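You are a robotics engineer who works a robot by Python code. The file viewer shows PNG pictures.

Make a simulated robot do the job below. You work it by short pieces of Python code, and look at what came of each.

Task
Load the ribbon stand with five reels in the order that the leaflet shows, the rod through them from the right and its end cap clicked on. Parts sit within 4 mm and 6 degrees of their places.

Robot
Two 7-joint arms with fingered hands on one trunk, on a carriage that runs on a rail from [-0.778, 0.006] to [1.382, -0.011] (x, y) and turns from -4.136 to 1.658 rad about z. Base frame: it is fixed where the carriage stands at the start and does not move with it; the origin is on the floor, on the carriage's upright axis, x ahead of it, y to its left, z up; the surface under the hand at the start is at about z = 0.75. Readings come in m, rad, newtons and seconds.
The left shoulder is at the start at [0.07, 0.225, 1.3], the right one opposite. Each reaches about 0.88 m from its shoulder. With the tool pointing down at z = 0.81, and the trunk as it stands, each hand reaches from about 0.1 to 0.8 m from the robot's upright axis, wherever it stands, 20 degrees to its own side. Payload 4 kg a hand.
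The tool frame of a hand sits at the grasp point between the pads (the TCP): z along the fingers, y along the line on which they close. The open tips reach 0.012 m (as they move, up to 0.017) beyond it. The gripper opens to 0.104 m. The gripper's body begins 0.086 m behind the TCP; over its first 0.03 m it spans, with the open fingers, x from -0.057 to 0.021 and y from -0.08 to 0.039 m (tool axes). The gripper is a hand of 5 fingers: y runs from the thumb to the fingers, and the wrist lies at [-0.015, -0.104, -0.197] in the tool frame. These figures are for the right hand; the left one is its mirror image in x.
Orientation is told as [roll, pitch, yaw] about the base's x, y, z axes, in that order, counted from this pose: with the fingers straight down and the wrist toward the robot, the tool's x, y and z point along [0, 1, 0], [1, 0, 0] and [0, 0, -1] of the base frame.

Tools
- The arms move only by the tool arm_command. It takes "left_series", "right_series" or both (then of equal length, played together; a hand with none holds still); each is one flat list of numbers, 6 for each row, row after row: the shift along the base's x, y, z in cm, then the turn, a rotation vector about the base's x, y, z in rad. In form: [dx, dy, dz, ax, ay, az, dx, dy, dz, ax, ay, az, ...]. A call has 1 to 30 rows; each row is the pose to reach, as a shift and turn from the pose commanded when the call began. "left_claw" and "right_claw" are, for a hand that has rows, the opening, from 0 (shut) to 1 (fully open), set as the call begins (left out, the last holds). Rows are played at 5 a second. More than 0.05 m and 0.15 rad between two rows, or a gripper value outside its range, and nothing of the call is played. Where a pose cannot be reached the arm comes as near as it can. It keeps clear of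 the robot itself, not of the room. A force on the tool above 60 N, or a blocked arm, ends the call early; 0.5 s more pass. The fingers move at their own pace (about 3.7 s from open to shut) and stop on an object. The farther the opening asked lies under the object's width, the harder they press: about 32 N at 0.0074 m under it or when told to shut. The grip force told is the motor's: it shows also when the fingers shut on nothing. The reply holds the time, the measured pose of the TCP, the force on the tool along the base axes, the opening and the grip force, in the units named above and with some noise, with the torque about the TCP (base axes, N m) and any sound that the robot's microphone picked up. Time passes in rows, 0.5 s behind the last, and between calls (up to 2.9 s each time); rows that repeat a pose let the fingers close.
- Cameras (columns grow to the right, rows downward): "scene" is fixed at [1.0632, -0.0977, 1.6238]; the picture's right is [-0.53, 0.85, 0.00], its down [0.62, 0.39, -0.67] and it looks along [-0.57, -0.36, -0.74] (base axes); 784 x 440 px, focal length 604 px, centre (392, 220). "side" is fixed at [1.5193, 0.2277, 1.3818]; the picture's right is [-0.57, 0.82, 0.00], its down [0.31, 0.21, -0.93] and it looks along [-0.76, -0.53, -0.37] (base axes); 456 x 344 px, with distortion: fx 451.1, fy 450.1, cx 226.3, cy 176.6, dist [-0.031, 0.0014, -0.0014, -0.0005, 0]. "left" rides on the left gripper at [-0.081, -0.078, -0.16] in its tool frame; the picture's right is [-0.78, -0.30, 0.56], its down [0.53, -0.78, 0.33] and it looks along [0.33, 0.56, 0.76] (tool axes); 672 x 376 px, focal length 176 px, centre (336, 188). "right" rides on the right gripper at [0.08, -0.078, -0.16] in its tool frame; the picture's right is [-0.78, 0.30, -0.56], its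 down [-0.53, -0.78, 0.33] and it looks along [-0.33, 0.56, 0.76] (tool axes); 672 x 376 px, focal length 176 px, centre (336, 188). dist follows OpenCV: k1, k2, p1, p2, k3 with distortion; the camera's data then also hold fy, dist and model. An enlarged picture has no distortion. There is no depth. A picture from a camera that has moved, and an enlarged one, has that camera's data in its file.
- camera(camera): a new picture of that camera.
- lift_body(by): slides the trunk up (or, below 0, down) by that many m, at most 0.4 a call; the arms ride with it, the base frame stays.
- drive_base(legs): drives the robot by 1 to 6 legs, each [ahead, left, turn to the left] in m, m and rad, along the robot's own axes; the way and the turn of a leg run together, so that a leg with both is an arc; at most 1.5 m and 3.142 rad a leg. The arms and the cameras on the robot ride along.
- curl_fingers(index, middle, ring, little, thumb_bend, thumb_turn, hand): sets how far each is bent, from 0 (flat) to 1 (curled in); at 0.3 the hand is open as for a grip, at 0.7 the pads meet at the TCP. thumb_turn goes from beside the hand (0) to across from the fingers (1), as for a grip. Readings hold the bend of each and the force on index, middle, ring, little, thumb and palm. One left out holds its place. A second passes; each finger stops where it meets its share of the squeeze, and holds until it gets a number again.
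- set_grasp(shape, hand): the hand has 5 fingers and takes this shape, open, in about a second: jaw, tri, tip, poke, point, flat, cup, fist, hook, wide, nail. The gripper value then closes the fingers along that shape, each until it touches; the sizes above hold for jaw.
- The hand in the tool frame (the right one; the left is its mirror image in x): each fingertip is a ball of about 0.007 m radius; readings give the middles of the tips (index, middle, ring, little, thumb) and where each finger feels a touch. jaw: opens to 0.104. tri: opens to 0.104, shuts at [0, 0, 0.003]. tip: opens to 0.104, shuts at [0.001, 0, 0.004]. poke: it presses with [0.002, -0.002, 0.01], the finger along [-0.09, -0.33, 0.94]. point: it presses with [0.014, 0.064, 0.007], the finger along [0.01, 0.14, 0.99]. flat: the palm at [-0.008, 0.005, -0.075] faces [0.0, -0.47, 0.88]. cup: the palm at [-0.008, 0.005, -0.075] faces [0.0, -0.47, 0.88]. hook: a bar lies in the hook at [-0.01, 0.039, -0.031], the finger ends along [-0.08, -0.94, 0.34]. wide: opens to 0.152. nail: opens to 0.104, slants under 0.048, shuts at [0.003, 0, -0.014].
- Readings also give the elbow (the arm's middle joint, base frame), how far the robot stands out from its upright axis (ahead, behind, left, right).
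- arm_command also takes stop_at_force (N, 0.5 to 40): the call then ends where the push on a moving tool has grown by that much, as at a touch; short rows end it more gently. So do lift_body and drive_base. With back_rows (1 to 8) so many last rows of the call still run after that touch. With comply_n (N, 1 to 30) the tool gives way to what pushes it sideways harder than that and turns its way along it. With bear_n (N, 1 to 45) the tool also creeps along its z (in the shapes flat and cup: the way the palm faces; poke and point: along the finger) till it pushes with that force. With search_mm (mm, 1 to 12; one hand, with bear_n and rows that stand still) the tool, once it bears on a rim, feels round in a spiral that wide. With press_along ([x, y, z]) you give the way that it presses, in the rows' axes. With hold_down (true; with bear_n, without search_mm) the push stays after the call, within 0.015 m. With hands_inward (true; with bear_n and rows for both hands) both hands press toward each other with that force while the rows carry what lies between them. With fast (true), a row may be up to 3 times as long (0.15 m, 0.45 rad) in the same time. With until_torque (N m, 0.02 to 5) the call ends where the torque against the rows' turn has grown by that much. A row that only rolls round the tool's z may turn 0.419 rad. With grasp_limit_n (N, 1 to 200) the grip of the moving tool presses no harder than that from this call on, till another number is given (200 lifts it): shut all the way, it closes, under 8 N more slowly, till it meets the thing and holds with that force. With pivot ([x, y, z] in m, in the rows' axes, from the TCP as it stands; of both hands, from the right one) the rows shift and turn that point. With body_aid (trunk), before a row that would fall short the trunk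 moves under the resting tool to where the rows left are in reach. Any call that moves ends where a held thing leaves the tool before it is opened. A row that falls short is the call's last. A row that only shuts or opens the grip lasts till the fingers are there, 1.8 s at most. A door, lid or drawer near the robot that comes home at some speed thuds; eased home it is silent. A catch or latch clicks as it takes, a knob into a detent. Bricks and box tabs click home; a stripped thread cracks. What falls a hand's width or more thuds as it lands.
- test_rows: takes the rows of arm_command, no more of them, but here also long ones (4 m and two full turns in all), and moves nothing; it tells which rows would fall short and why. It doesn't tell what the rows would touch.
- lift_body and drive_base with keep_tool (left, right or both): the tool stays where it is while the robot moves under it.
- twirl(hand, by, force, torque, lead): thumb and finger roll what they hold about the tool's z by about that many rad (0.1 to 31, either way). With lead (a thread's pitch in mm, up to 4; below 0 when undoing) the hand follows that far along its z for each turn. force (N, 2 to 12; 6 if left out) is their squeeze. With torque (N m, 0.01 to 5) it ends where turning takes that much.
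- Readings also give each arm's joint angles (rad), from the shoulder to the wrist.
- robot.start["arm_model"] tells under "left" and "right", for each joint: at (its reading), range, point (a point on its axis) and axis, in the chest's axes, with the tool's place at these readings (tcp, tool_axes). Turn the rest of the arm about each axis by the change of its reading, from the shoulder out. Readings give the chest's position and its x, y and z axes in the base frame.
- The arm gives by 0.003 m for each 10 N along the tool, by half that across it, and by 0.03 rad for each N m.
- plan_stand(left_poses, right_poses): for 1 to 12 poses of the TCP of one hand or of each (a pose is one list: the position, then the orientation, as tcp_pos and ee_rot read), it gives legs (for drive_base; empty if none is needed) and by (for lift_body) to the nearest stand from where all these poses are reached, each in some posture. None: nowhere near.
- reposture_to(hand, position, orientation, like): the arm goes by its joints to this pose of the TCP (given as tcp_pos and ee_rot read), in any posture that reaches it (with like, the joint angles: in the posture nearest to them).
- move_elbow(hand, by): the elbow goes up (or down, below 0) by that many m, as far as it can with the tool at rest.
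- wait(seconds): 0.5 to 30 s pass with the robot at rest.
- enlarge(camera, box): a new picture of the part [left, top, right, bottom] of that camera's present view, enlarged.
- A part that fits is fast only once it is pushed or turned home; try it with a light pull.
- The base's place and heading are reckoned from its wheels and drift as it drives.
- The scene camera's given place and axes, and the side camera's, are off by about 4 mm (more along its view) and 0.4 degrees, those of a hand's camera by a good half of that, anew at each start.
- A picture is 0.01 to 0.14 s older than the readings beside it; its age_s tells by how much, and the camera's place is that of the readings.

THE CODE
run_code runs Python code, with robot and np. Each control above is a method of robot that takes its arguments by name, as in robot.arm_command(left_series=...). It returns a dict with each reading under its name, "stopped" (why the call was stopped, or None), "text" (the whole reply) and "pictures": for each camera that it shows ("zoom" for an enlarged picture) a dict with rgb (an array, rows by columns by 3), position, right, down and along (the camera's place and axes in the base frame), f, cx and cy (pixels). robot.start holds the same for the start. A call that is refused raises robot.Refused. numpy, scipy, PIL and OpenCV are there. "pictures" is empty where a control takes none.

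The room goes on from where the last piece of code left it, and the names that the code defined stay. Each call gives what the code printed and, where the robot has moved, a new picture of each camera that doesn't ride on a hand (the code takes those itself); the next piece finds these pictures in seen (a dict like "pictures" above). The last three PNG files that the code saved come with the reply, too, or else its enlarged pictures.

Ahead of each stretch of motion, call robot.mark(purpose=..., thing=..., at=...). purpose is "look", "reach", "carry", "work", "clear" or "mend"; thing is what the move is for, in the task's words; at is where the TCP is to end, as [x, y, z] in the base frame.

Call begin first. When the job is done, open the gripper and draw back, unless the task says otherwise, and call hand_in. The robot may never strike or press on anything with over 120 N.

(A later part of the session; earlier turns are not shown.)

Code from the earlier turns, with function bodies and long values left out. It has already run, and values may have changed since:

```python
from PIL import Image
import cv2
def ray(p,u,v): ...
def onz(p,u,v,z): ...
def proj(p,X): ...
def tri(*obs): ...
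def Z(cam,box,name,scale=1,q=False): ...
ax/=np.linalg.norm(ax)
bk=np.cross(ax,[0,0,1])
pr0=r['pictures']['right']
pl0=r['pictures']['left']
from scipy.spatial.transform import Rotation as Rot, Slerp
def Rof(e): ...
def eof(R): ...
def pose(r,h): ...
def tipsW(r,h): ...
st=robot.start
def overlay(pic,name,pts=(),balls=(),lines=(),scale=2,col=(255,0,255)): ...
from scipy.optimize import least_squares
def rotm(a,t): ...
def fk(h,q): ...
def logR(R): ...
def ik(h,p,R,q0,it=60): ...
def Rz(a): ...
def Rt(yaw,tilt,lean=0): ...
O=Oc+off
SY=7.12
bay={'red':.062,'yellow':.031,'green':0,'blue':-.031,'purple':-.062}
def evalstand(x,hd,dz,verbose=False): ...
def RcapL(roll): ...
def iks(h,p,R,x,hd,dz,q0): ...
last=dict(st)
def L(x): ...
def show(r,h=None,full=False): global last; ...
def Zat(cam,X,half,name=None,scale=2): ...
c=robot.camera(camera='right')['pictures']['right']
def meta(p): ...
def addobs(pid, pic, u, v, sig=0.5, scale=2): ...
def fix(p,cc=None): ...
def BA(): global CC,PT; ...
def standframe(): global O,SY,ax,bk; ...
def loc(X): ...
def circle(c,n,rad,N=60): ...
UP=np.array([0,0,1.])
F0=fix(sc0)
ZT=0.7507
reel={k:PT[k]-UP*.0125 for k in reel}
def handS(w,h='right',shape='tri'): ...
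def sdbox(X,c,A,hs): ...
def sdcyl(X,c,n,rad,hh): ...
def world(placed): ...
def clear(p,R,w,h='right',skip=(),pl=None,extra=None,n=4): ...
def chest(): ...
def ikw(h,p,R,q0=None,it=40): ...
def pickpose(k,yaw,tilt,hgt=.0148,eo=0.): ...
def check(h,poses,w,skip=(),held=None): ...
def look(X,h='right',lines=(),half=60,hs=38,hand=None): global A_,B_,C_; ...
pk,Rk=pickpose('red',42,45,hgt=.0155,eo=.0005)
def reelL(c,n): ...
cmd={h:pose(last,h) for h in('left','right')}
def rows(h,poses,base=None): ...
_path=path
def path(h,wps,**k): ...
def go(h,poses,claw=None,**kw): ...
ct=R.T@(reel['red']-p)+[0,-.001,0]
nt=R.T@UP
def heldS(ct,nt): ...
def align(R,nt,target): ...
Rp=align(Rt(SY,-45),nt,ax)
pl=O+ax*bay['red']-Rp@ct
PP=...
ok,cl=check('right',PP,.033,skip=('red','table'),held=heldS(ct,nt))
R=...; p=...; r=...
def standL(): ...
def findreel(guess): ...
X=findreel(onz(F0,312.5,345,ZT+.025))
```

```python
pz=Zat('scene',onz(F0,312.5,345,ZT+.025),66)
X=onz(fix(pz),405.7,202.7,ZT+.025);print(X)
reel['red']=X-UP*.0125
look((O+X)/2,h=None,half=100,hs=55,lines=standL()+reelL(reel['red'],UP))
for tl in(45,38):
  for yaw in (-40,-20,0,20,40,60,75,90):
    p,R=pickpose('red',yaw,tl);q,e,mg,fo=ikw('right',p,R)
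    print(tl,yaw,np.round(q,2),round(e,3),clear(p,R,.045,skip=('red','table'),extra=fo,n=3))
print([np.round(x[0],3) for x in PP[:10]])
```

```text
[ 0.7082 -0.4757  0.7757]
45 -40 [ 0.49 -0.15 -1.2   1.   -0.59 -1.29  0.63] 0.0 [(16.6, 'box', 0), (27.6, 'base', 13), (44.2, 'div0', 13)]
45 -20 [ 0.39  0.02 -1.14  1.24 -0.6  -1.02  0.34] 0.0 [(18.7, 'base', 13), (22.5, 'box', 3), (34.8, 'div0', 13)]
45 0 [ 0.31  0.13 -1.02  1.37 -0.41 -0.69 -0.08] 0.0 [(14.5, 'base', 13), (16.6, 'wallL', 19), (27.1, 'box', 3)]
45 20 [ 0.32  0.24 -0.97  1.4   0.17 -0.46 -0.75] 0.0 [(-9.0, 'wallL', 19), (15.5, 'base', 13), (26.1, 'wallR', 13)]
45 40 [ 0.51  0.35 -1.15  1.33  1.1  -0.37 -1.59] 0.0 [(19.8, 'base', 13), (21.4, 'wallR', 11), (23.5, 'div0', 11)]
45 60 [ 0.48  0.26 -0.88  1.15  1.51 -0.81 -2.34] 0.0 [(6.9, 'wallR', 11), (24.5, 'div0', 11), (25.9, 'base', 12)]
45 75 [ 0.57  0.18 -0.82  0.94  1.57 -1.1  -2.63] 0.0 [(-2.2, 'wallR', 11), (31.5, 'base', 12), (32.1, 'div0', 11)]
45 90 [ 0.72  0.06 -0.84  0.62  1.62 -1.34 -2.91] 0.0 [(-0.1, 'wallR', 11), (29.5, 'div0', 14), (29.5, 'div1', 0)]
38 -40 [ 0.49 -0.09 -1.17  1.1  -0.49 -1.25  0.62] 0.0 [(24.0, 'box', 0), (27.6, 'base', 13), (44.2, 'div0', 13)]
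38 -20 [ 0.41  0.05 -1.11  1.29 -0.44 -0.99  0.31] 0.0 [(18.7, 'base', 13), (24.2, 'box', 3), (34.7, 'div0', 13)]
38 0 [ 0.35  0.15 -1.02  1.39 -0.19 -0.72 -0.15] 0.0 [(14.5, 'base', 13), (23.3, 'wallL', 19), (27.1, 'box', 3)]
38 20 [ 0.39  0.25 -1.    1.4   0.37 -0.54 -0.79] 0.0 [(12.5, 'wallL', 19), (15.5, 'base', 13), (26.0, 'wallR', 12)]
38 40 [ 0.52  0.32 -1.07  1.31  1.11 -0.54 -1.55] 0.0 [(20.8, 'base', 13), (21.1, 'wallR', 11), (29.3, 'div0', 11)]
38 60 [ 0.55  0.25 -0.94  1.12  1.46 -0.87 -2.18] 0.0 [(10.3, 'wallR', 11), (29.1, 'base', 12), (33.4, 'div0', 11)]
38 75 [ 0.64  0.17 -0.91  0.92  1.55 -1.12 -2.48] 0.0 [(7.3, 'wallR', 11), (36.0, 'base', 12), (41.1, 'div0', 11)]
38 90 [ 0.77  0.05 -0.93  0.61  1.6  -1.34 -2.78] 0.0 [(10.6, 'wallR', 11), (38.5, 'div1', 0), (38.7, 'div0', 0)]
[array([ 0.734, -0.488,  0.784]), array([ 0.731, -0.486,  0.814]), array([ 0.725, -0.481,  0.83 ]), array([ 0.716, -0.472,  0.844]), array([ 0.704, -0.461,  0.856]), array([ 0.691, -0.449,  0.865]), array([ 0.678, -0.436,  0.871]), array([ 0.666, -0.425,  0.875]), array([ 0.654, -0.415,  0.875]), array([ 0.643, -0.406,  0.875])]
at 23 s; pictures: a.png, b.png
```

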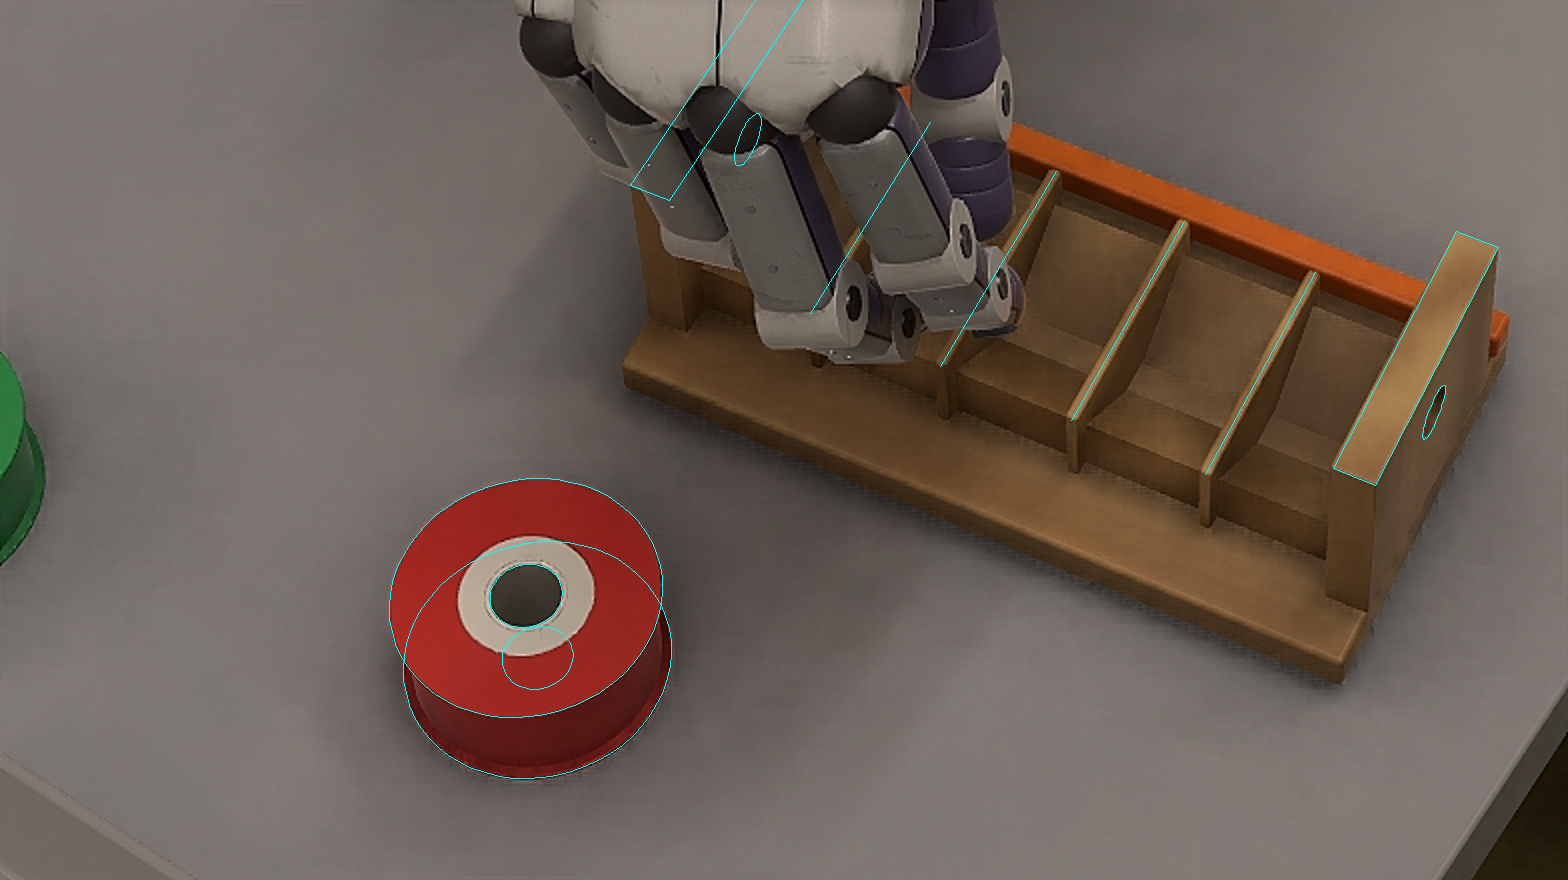

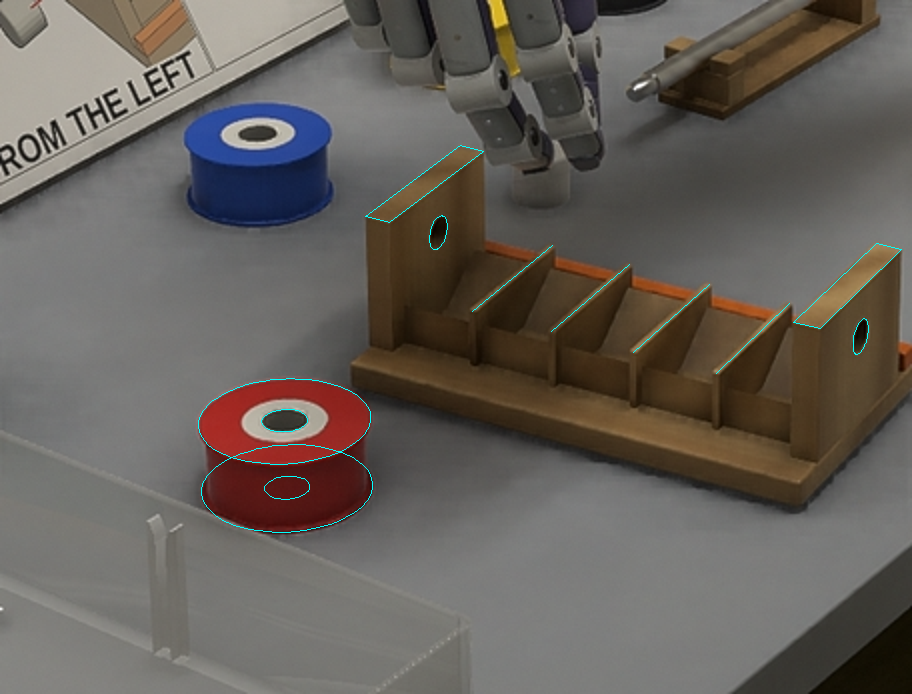

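```python
GC=np.array([.0004,-.002,.0036])
pk,Rk=pickpose('red',-12,42,hgt=.0142,eo=-.003)
PP=path('right',[(pk+[-.008,.008,.075],Rt(-8,36)),(pk+[0,0,.035],Rk)])
PP+=path('right',[(pk,Rk)],N=4,start=PP[-1])
ok,cl=check('right',PP,.045,skip=('red','table'))
if ok and cl>10:
    robot.mark(purpose='mend',thing='red reel',at=L(pk))
    r=go('right',PP,claw=.72)
    print(tipsW(r,'right')[[0,1,4]]-np.r_[reel['red'][:2],ZT])
    r=go('right',[cmd['right']],claw=0,grasp_limit_n=8)
    p,R=pose(last,'right');ct=R.T@(reel['red']-p);nt=R.T@UP;print(ct,nt)
    def hc(h='right'): return robot.enlarge(camera=h,box=[250,150,418,262] if h=='right' else [254,150,422,262])['pictures']['zoom']
    ims=[hc()];ss=[Zat('scene',pk+[0,0,.01],66)]
    r=go('right',[(pk+UP*.004,Rk),(pk+UP*.006,Rk)]);ims.append(hc());ss.append(Zat('scene',pk+[0,0,.01],66))
    r=robot.wait(seconds=1.0);show(r,'right');ims.append(hc());ss.append(Zat('scene',pk+[0,0,.01],66))
    Image.fromarray(np.hstack([i['rgb'][:,100:560] for i in ims])).save('a.png')
    Image.fromarray(np.hstack([i['rgb'][:,150:650] for i in ss])).save('b.png')
```

```text
15 rows; nearest [((16.2, 'base', 13), 14), ((17.4, 'base', 13), 13), ((22.9, 'base', 13), 12), ((30.4, 'box', 4), 11)] q [ 0.43  0.11 -1.19  1.32 -0.44 -0.91  0.26]
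every row is in reach
t 26.2 stopped None []
  right {'tcp_pos': [0.7103, -0.4768, 0.7677], 'ee_rot': [-0.73, 0.004, -0.209], 'force': [0.8, 0.2, 0.3], 'moment': [0.03, -0.01, 0.0], 'width': 0.0743, 'grip_force': 0.0, 'bend': [0.42, 0.42, 0.95, 0.96, 0.41, 0.99], 'finger forces': [0.0, 0.1, 0.0, 0.1, 0.0, 0.0], 'fingertips': [[0.0086, 0.0445, 0.0034], [-0.0096, 0.0438, 0.0043], [-0.0248, -0.0064, -0.0544], [-0.0356, -0.0083, -0.0622], [0.0005, -0.0455, 0.0036]], 'joint angles': [0.339, 0.058, -1.033, 1.311, -0.49, -0.857, 0.131]}
  lag mm [ 0.3  0.2 -0.1] rad [0.0038 0.0033 0.0004]
[[ 0.0465 -0.0063  0.0086]
 [ 0.0429 -0.02    0.02  ]
 [-0.0428  0.0064  0.0142]]
t 28.1 stopped None ['right_touch: [[0.0088, 0.0252, 0.0036], [-0.0071, 0.024, 0.0028], -, -, [0.0001, -0.0292, 0.0033]]']
  right {'tcp_pos': [0.7102, -0.4769, 0.7679], 'ee_rot': [-0.73, 0.004, -0.209], 'force': [0.1, 0.4, 0.3], 'mean force': [-0.02, 0.05, -0.1], 'moment': [0.02, -0.01, -0.01], 'width': 0.049, 'grip_force': 7.9, 'bend': [0.52, 0.53, 0.98, 0.99, 0.49, 1.0], 'finger forces': [4.4, 3.7, 0.0, 0.1, 7.9, 0.1], 'fingertips': [[0.0097, 0.0299, 0.004], [-0.0096, 0.0293, 0.0034], [-0.0239, -0.0069, -0.0604], [-0.0362, -0.0079, -0.0661], [0.0004, -0.0364, 0.0029]], 'touch': [[0.0088, 0.0252, 0.0036], [-0.0071, 0.024, 0.0028], None, None, [0.0001, -0.0292, 0.0033]], 'joint angles': [0.339, 0.058, -1.033, 1.312, -0.49, -0.857, 0.129]}
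  lag mm [0.2 0.1 0.1] rad [0.0038 0.0033 0.0004]
[ 0.0037 -0.0022  0.003 ] [-0.6669 -0.004  -0.7452]
t 29.0 stopped None ['right_touch: [[0.0084, 0.025, 0.0043], [-0.0068, 0.0242, 0.0011], -, -, [0.0008, -0.0297, 0.0032]]']
  right {'tcp_pos': [0.7099, -0.4783, 0.7737], 'ee_rot': [-0.73, 0.004, -0.207], 'force': [0.1, 0.5, 0.1], 'moment': [0.0, -0.01, 0.0], 'width': 0.0489, 'grip_force': 8.2, 'bend': [0.52, 0.54, 1.0, 1.0, 0.49, 1.0], 'finger forces': [4.6, 3.6, 0.1, 0.1, 8.2, 0.0], 'fingertips': [[0.0097, 0.0299, 0.004], [-0.0074, 0.0289, 0.0031], [-0.024, -0.0057, -0.0653], [-0.0371, -0.0072, -0.0701], [0.0004, -0.0364, 0.0029]], 'touch': [[0.0084, 0.025, 0.0043], [-0.0068, 0.0242, 0.0011], None, None, [0.0008, -0.0297, 0.0032]], 'joint angles': [0.342, 0.061, -1.031, 1.332, -0.476, -0.871, 0.113]}
  lag mm [-0.1 -1.3 -0.1] rad [0.0038 0.0033 0.0024]
t 30.0 stopped None ['right_touch: [[0.0086, 0.0248, 0.0037], [-0.0072, 0.0244, 0.0019], -, -, [0.0009, -0.0289, 0.0024]]']
  right {'tcp_pos': [0.7099, -0.4782, 0.7735], 'ee_rot': [-0.73, 0.004, -0.209], 'force': [-0.6, 0.0, 0.2], 'mean force': [-0.04, 0.05, -0.03], 'moment': [0.0, 0.0, -0.01], 'width': 0.0489, 'grip_force': 8.3, 'bend': [0.52, 0.54, 1.0, 1.0, 0.49, 1.0], 'finger forces': [4.6, 3.5, 0.0, 0.1, 8.3, 0.0], 'fingertips': [[0.0097, 0.0299, 0.004], [-0.0071, 0.0281, 0.0037], [-0.0246, -0.0054, -0.0648], [-0.037, -0.0059, -0.0706], [0.0015, -0.0356, 0.0026]], 'touch': [[0.0086, 0.0248, 0.0037], [-0.0072, 0.0244, 0.0019], None, None, [0.0009, -0.0289, 0.0024]], 'joint angles': [0.342, 0.061, -1.031, 1.33, -0.476, -0.871, 0.115]}
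at 30 s; pictures: scene, side, a.png, b.png
```

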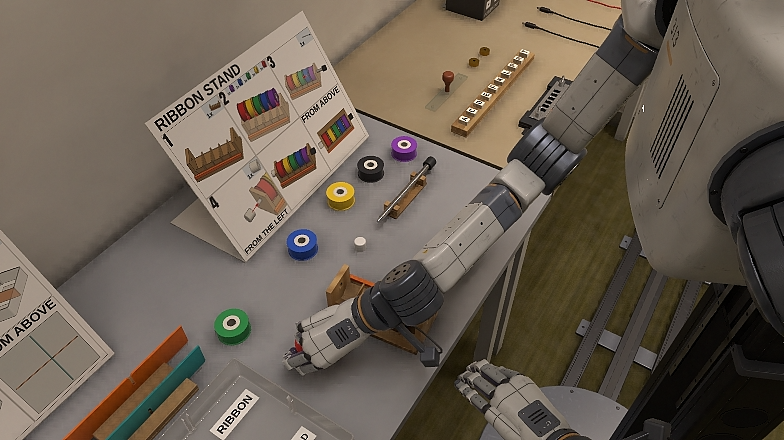

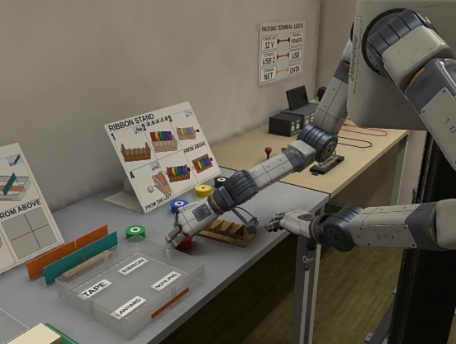

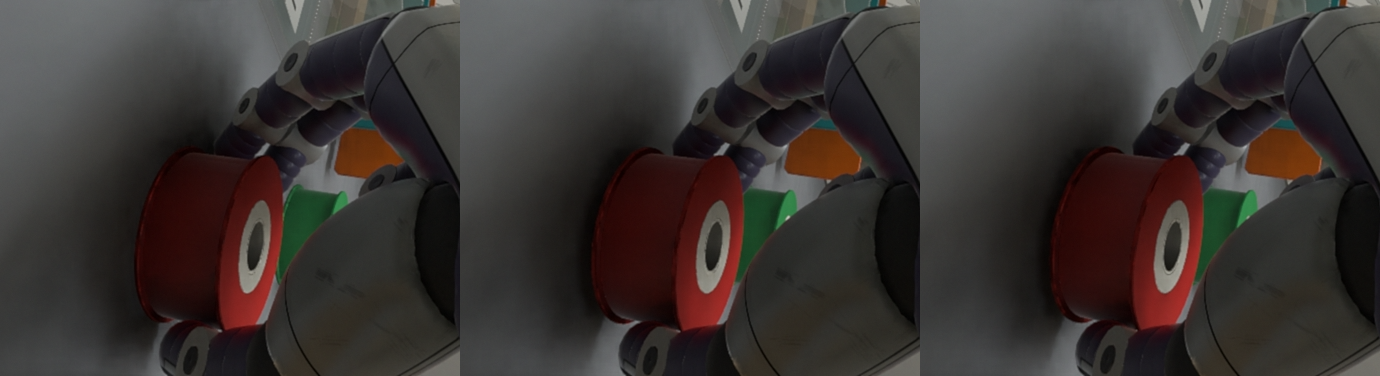

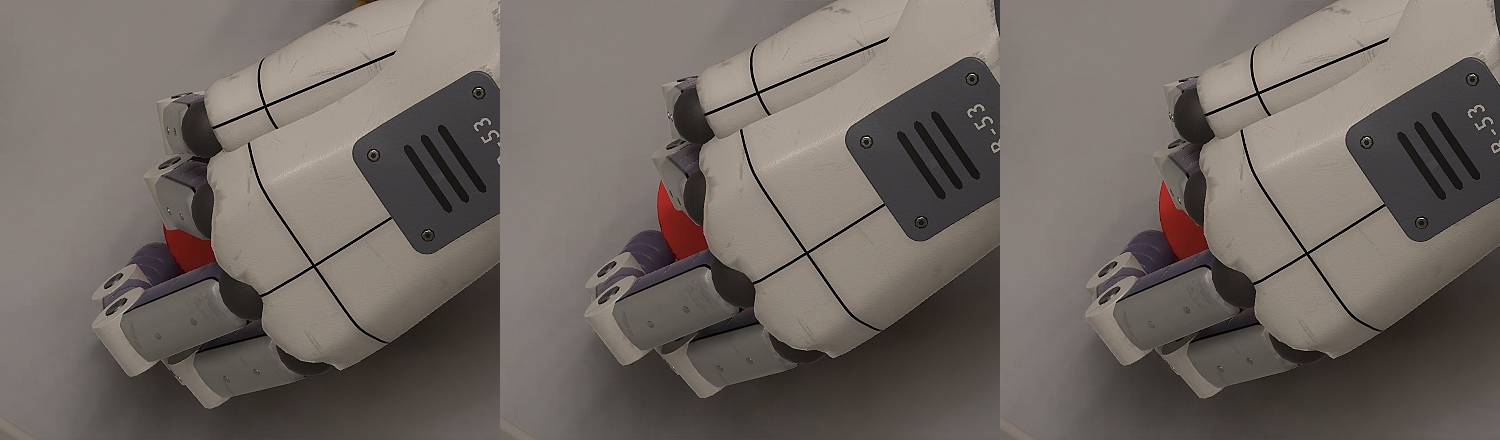

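```python
HC={'right':np.zeros(6),'left':np.zeros(6)}
def fixh(p,h='right',x=None):
    x=HC[h] if x is None else x;A=np.stack([p['right'],p['down'],p['along']],1);U,_,Vt=np.linalg.svd(A);A=U@Vt;q=dict(p)
    q['position']=np.array(p['position'])+A@x[:3];A2=A@Rot.from_rotvec(x[3:]).as_matrix();q['right'],q['down'],q['along']=A2.T;return q
HO=[(c,PT[k],uv) for k,uv in {'red':(264,48),'green':(386,52),'blue':(492,184),'yellow':(563,269),'black':(603,327),'purple':(630,389)}.items()]
HO+=[(C_,PT[k],uv) for k,uv in {'Lbo':(629,154),'Lbi':(665,181),'Lfo':(359,430),'Lfi':(406,463),'Rbi':(1259,603),'Rbo':(1297,629),'d4b':(757,314),'d4f':(577,545),'d3b':(866,392),'d3f':(703,634),'d2b':(977,470),'d2f':(832,725),'d1b':(1089,548)}.items()]
p23=np.array([0.6456,-0.408,0.876]);R23=Rof([0.247,-0.017,0.321])
def calh(h,HO):
    s=least_squares(lambda x:np.r_[np.ravel([(proj(fixh(p,h,x),X)[0]*2-uv)/2 for p,X,uv in HO]),x[:3]/.004,x[3:]/.01],np.zeros(6),x_scale=.001)
    HC[h]=s.x;print(s.x,np.round(s.fun,1))
calh('right',HO)
from scipy.ndimage import map_coordinates,gaussian_filter
p,R=pose(last,'right')
big=robot.enlarge(camera='right',box=[280,175,400,255])['pictures']['zoom']
overlay(fixh(big),'a.png',lines=reelL(p+R@ct,R@nt)+[circle(p+R@(ct+nt*.0125),R@nt,.014)],balls=[(t,.007) for t in tipsW(last,'right')[[0,1,4]]])
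Image.fromarray(np.hstack([i['rgb'][120:360,220:400] for i in ims])).resize((1620,720),Image.BICUBIC).save('b.png')
B_=Zat('side',p,38);overlay(fix(B_),'c.png',lines=reelL(p+R@ct,R@nt))
```

```text
[-0.0005 -0.0009  0.0042 -0.0049  0.0027 -0.0028] [ 0.6  0.1 -0.3 -0.7  0.9  0.3  1.3 -0.   0.6  0.6  0.4  0.4  0.2  0.5  1.   0.3  0.5  0.  -0.8 -0.5 -0.3 -0.5 -1.7 -1.5  0.4 -0.8 -1.   1.4  1.2 -0.9 -0.1
  2.2  1.1 -0.8 -0.9  1.1  0.3 -1.3 -0.1 -0.2  1.  -0.5  0.3 -0.3]
at 30 s; pictures: a.png, b.png, c.png
```

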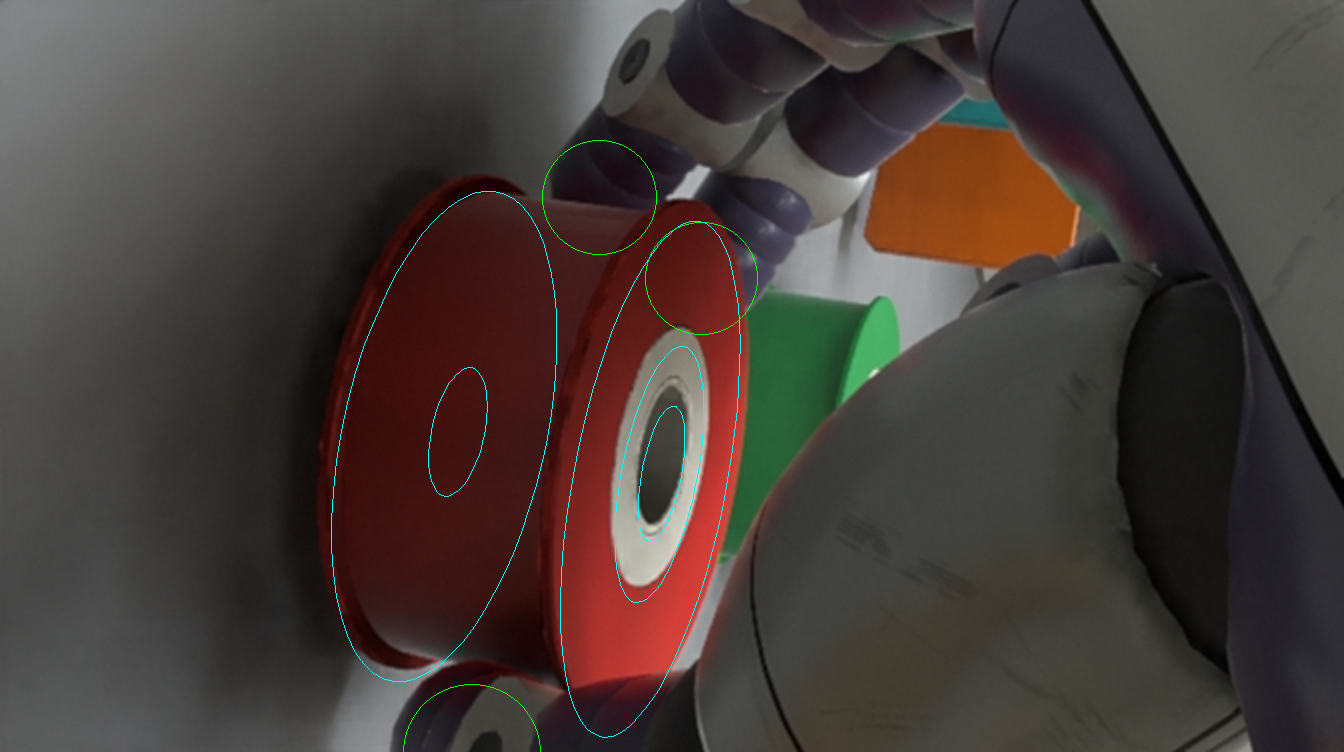

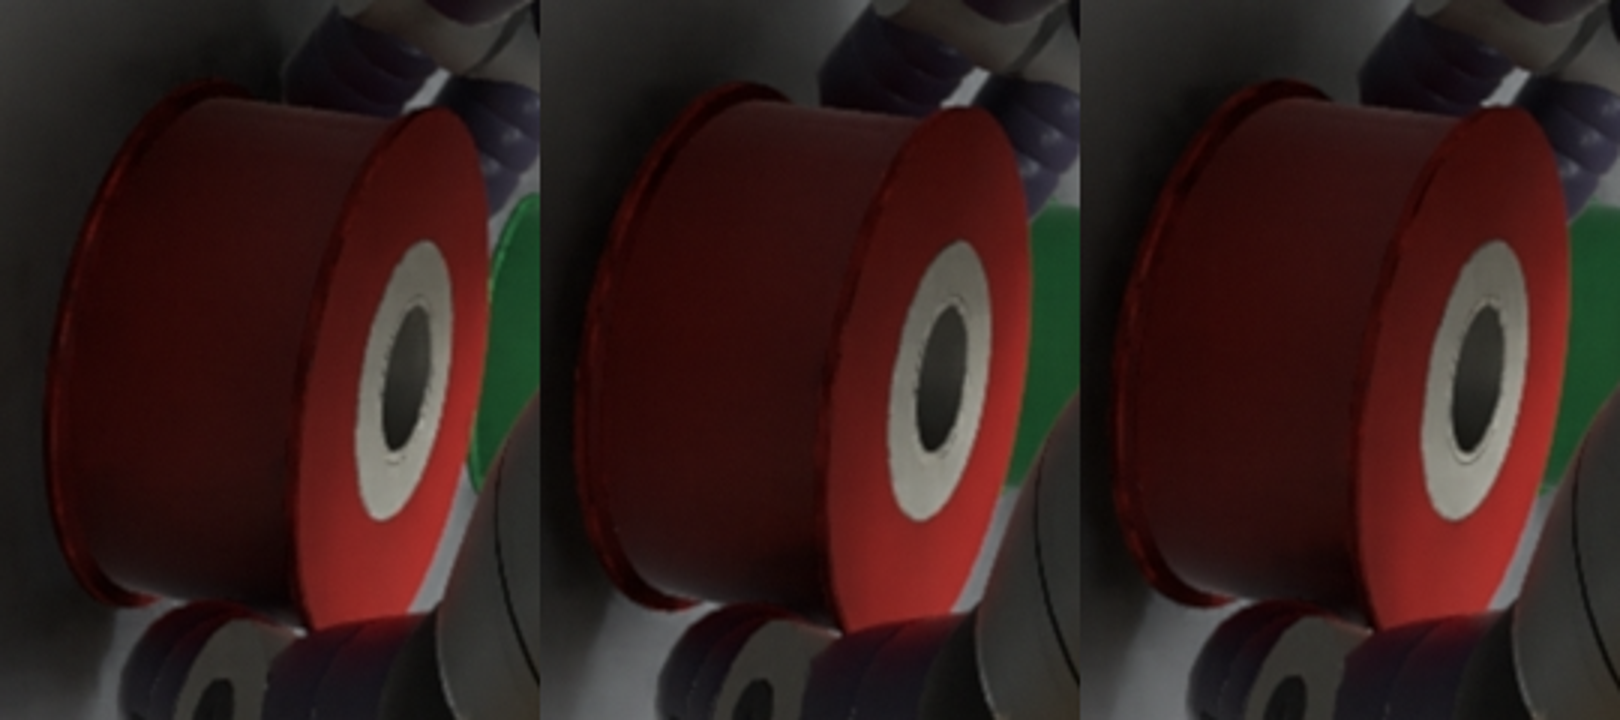

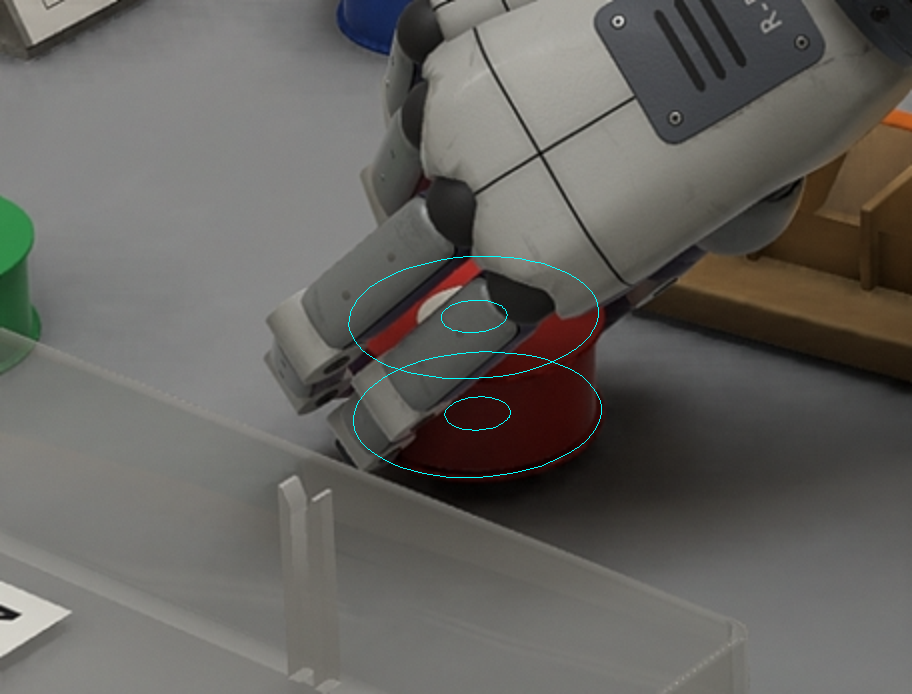

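```python
def edgepts(pic,circs,srch=6,thr=4):
    im=gaussian_filter(np.sqrt(pic['rgb'].astype(float))*16,(.8,.8,0));out=[]
    for ci,(X,mask) in enumerate(circs):
        uv=proj(pic,X);t=np.gradient(uv,axis=0);nn=np.c_[t[:,1],-t[:,0]];nn/=np.linalg.norm(nn,axis=1)[:,None]+1e-9
        s=np.arange(-srch,srch+.01,.25)
        for i in np.where(mask)[0]:
            q=uv[i]+np.outer(s,nn[i])
            if q.min()<2 or q[:,0].max()>im.shape[1]-2 or q[:,1].max()>im.shape[0]-2:continue
            v=np.stack([map_coordinates(im[...,k],[q[:,1]-.5,q[:,0]-.5],order=1) for k in range(3)],1)
            g=np.linalg.norm(gaussian_filter(v,(2,0),order=(1,0),mode='nearest'),axis=1)*4;j=g.argmax()
            if g[j]>thr and 0<j<len(s)-1:out.append((ci,i,q[j],nn[i]))
    return out
def reelcircs(c,n,cam):
    s=np.sign((cam-c)@n);out=[]
    for h,rad in((.0125,.028),(.0125,.014),(.0125,.0074),(-.0125,.028)):
        X=circle(c+n*s*h,n,rad,72);facing=np.einsum('ij,ij->i',X-(c+n*s*h),cam-X)/rad/np.linalg.norm(cam-c)
        m=np.ones(72,bool) if rad<.02 else (facing>.1 if h<0 else np.ones(72,bool))
        out.append((X,m))
    return out
def fitgen(mk,x0,prior,srch=(10,6,4,2.5)):
    x=np.array(x0,float)
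    for sr in srch:
        E=[edgepts(pic,cs,sr) for pic,cs in mk(x)]
        def res(x):
            o=[]
            for (pic,cs),e in zip(mk(x),E):
                U=[proj(pic,X) for X,m in cs];o+=[(U[ci][i]-q)@nn for ci,i,q,nn in e]
            return np.r_[o,prior(x)]
        s=least_squares(res,x,loss='cauchy',f_scale=max(.5,sr/5),x_scale=.001);x=s.x
    return x,np.median(np.abs(s.fun)),[len(e) for e in E]
# hand camera in the tool frame (nominal), from the start picture
def toolcam(h,pic0,r0):
    p,R=pose(r0,h);return dict(position=R.T@(pic0['position']-p),right=R.T@pic0['right'],down=R.T@pic0['down'],along=R.T@pic0['along'])
TC={'right':toolcam('right',pr0,st),'left':toolcam('left',pl0,st)};print(TC['right'],toolcam('right',big,last))
def intool(pic,h='right',x=None): return fixh({**pic,**TC[h]},h,x)
ct0=ct+[0,-.0005,0]
def mk(x):
    q=intool(ims[0],'right',x);return [(q,reelcircs(ct0,nt,q['position']))]
x,m,n=fitgen(mk,HC['right'],lambda x:np.r_[np.ravel([(proj(fixh(p_,'right',x),X)[0]*2-uv)/2 for p_,X,uv in HO[:6]]),x[:3]/.004,x[3:]/.01]);print(x,m,n)
print(np.round([(proj(fixh(p_,'right',x),X)[0]*2-uv) for p_,X,uv in HO],1).T)
HC['right']=x
def nrm(v):return v/np.linalg.norm(v)
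def fitreel(pics,c0,n0,srch=(10,6,4,2.5)):
    u=nrm(np.cross(n0,[.1,.9,.2]));v=np.cross(n0,u);f=lambda x:(c0+x[:3],nrm(n0+u*x[3]+v*x[4]))
    x,m,n=fitgen(lambda x:[(q,reelcircs(*f(x),q['position'])) for q in pics],np.zeros(5),lambda x:np.r_[x[:3]/.01,x[3:]/.3],srch)
    return (*f(x),round(m,2),n)
for i in ims+[big]:
    cc,nn,m,n=fitreel([intool(i)],ct0,nt);print(cc*1000,nn,np.degrees(np.arctan2(nn[0],nn[2]))+180,m,n)
overlay(intool(big),'a.png',lines=reelL(cc,nn),balls=[(t,.007) for t in np.array(last['right_fingertips'])[[0,1,4]]])
```

```text
{'position': array([ 0.0797, -0.0773, -0.1594]), 'right': array([-0.7765,  0.2948, -0.5569]), 'down': array([-0.5346, -0.7759,  0.3348]), 'along': array([-0.3333,  0.5577,  0.7601])} {'position': array([ 0.0812, -0.0767, -0.159 ]), 'right': array([-0.7744,  0.2962, -0.559 ]), 'down': array([-0.5357, -0.7771,  0.3305]), 'along': array([-0.3364,  0.5554,  0.7605])}
[-0.0005  0.0017  0.0076 -0.0051 -0.004   0.0142] 0.3474002351778596 [237]
[[-2.6 -4.4  0.3  2.6  2.3  3.3  4.3  6.8  5.4  3.8 19.4 17.5  9.2  7.8 13.4 12.5 15.8 13.9 16.9]
 [ 4.1  0.6  1.  -0.6  0.2 -0.3 -1.4 -2.   3.8  2.6 -6.4 -8.5 -3.4  5.7 -4.4  6.8 -4.7  4.1 -6.2]]
[ 3.626 -2.656  3.127] [-0.6653 -0.0034 -0.7466] 41.70638541210752 0.32 [237]
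[ 3.1757 -2.3286  4.4981] [-0.6428 -0.0079 -0.766 ] 40.00008846721198 0.39 [237]
[ 3.2009 -1.9588  5.2506] [-0.641  -0.0204 -0.7673] 39.87485635135158 0.3 [237]
[ 3.1243 -1.9524  5.3763] [-0.6427 -0.0209 -0.7658] 40.00684013042806 0.28 [237]
at 30 s; pictures: a.png
```

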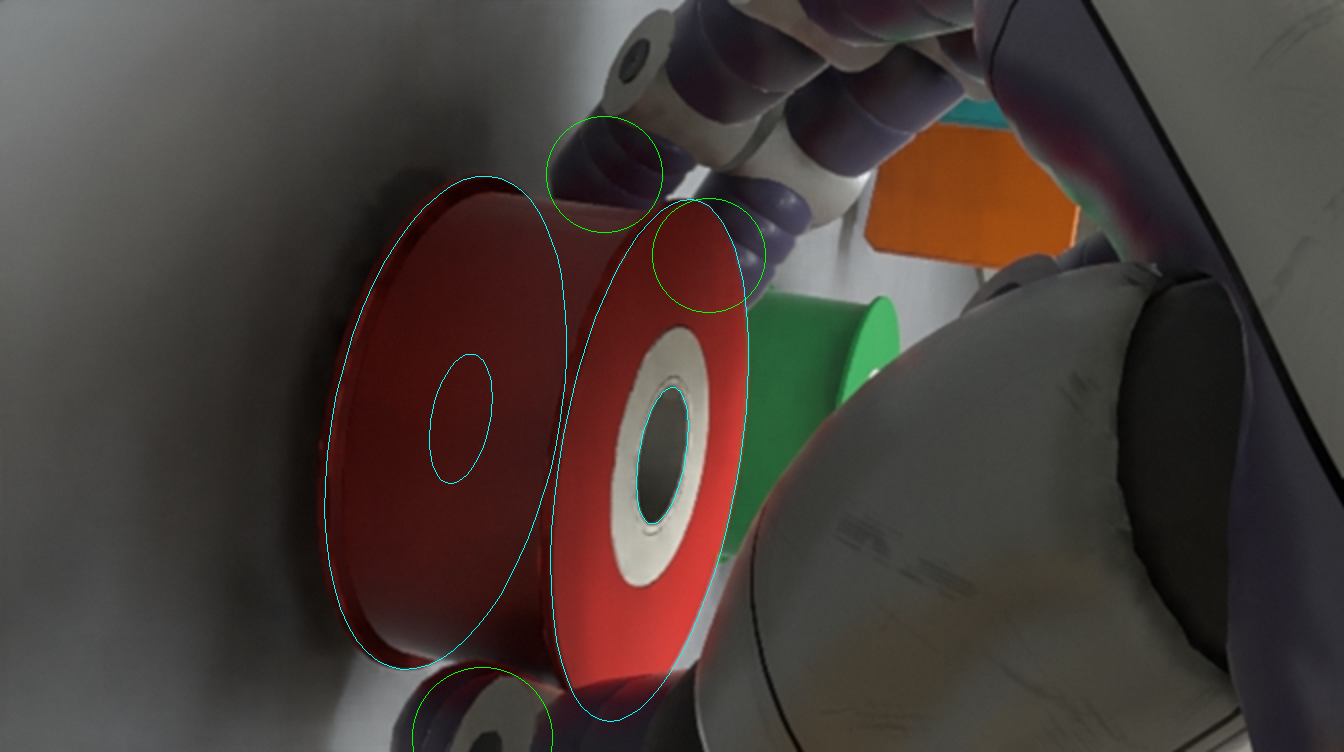

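```python
ct,nt=cc,nn
Rp=align(Rt(SY,-45),nt,ax);pl=O+ax*bay['red']-Rp@ct
p=cmd['right'][0]
PP=path('right',[(p+[-.003,.01,.025],Rt(-10,32)),(np.array([.69,-.41,.812]),Rt(-2,-10)),(pl+bk*.07-ax*.005+UP*.024,Rp)])
ok,cl=check('right',PP,.033,skip=('red','table'),held=heldS(ct,nt))
def inhand(name='c.png'):
    global ct,nt,big
    big=hc();ct,nt,m,n=fitreel([intool(big)],ct,nt,srch=(16,10,6,4,2.5));print('in hand',ct*1000,nt,round(np.degrees(np.arctan(nt[0]/nt[2])),1),m,n)
    overlay(intool(big),name,lines=reelL(ct,nt),balls=[(t,.007) for t in np.array(last['right_fingertips'])[[0,1,4]]])
if ok and cl>3:
    robot.mark(purpose='carry',thing='red reel',at=L(pl))
    r=go('right',PP);inhand()
    p,R=pose(last,'right')
    look(p,half=66,hs=42,lines=reelL(p+R@ct,R@nt))
```

```text
14 rows; nearest [((13.8, 'wallL', 21), 13), ((16.6, 'wallL', 21), 12), ((23.7, 'wallL', 21), 11), ((31.8, 'div3', 13), 10)] q [ 0.63  0.19 -0.95  0.97  1.69 -1.35 -0.65]
every row is in reach
t 33.3 stopped None ['right_touch: [[0.0092, 0.0248, 0.004], [-0.0079, 0.0226, 0.002], -, -, [0.0013, -0.0301, 0.0025]]']
  right {'tcp_pos': [0.6565, -0.3604, 0.8176], 'ee_rot': [0.877, -0.006, 0.142], 'force': [0.9, 0.3, -0.1], 'moment': [0.01, 0.02, 0.04], 'width': 0.048, 'grip_force': 8.0, 'bend': [0.52, 0.54, 1.0, 1.0, 0.52, 1.0], 'finger forces': [4.6, 3.4, 0.1, 0.1, 8.3, 0.1], 'fingertips': [[0.0097, 0.0299, 0.004], [-0.0093, 0.0273, 0.0043], [-0.0255, -0.0042, -0.0664], [-0.0368, -0.0052, -0.071], [0.0015, -0.0356, 0.0026]], 'touch': [[0.0092, 0.0248, 0.004], [-0.0079, 0.0226, 0.002], None, None, [0.0013, -0.0301, 0.0025]], 'joint angles': [0.555, 0.117, -0.737, 0.963, 1.501, -1.456, -0.653]}
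  lag mm [ 0.3  0.3 -1.2] rad [ 0.0051 -0.0044  0.0006]
in hand [ 1.7408 -0.7807  7.328 ] [-0.6523 -0.0114 -0.7579] 40.7 0.38 [236]
at 33 s; pictures: scene, side, c.png, a.png, b.png
```

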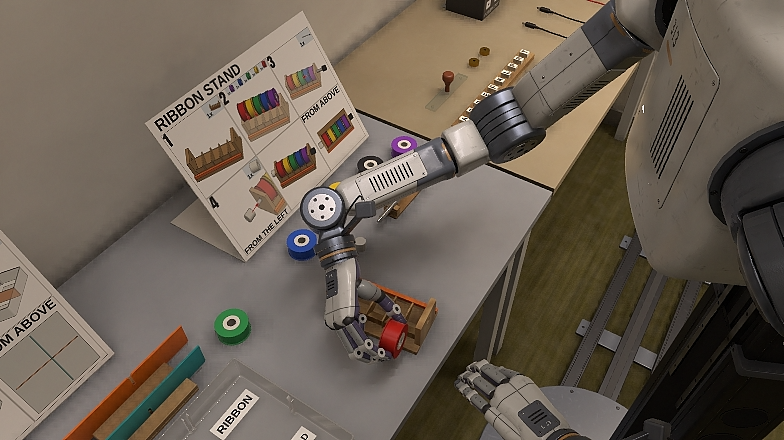

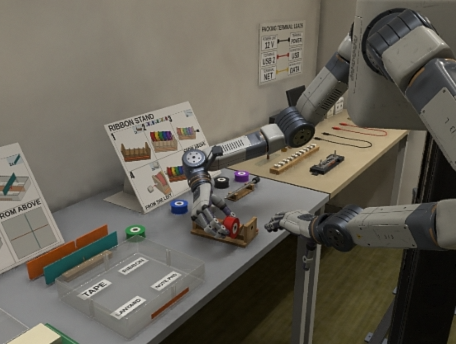

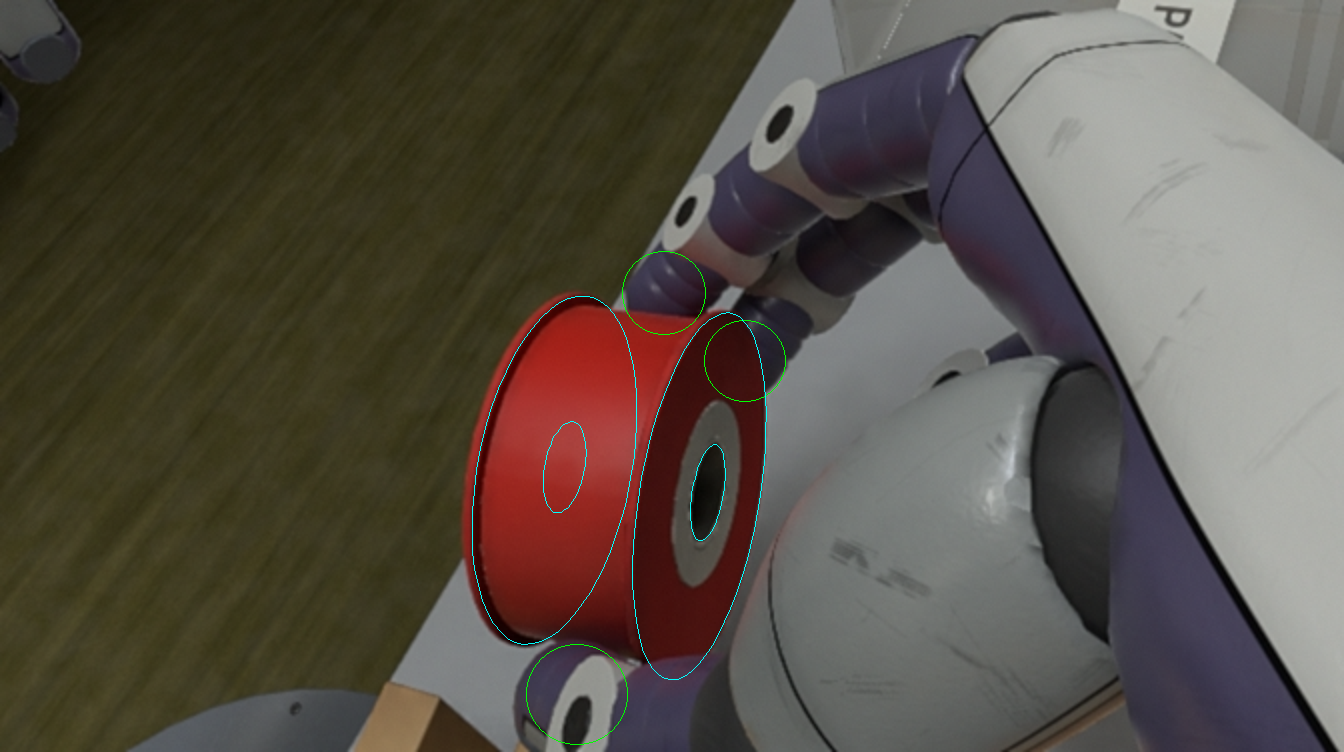

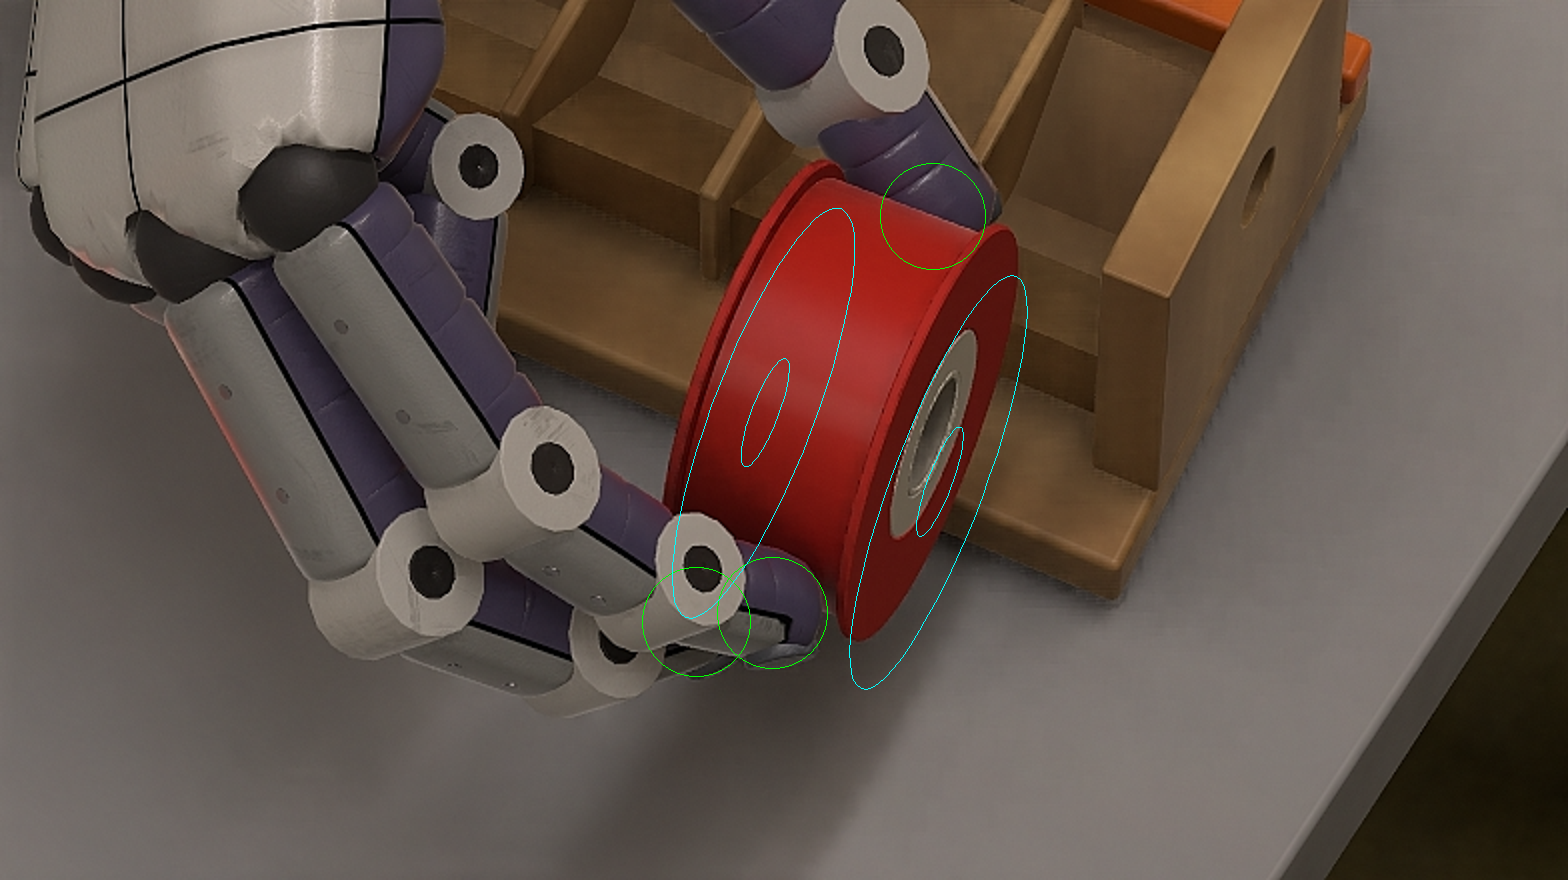

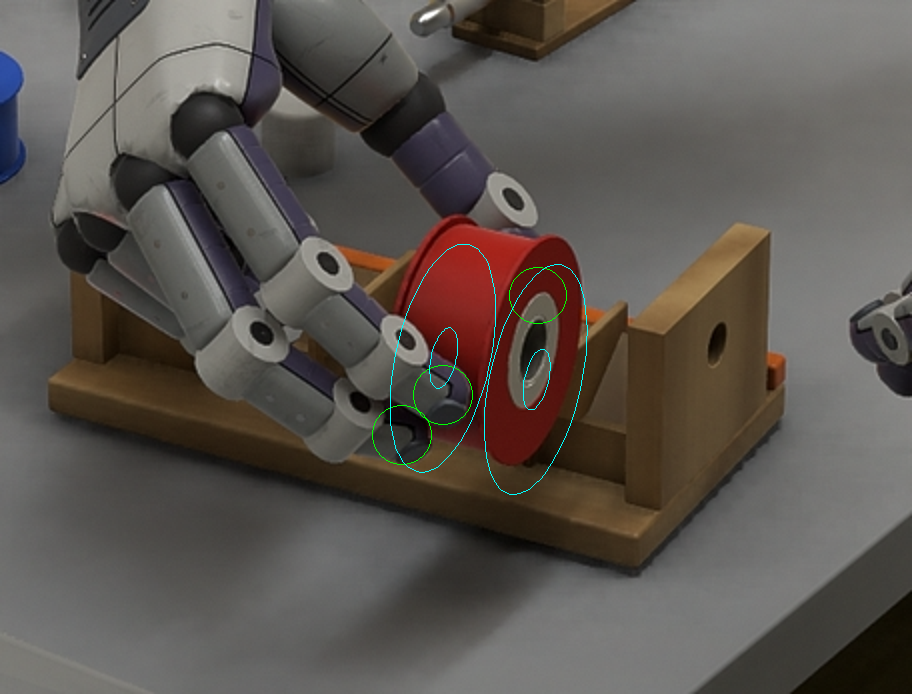

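```python
X,e=tri((fix(A_),934/2,434/2),(fix(B_),534/2,351/2));print(X,e)
p,R=pose(last,'right')
cw,nw,m,n=fitreel([fix(A_),fix(B_)],X-ax*.0125,ax,srch=(6,4,2.5));print(loc(cw),nw@np.stack([bk,ax,UP],1),m,n)
ct=R.T@(cw-p);nt=R.T@nw;print(ct*1000,nt)
print('tips rel. reel',[loc(t-cw+O) for t in tipsW(last,'right')[[0,1,4]]])
LN=reelL(cw,nw)+[circle(cw+nw*.0125,nw,.014)]
overlay(fix(A_),'a.png',lines=LN);overlay(fix(B_),'b.png',lines=LN)
overlay(intool(big),'c.png',lines=reelL(ct,nt))
```

```text
[ 0.6506 -0.344   0.8203] [4.885330273416899e-05, 4.885330273424492e-05]
[69.  55.7 26.4] [-0.0219  0.9997  0.0081] 0.28 [240, 243]
[ 4.9133 -3.3681  1.799 ] [ 0.6457 -0.0004  0.7636]
tips rel. reel [array([33.1,  5.5,  2.5]), array([ 30.9,  -6.5, -12.3]), array([-32.2,  -2.3,  -3.3])]
at 33 s; pictures: a.png, b.png, c.png
```

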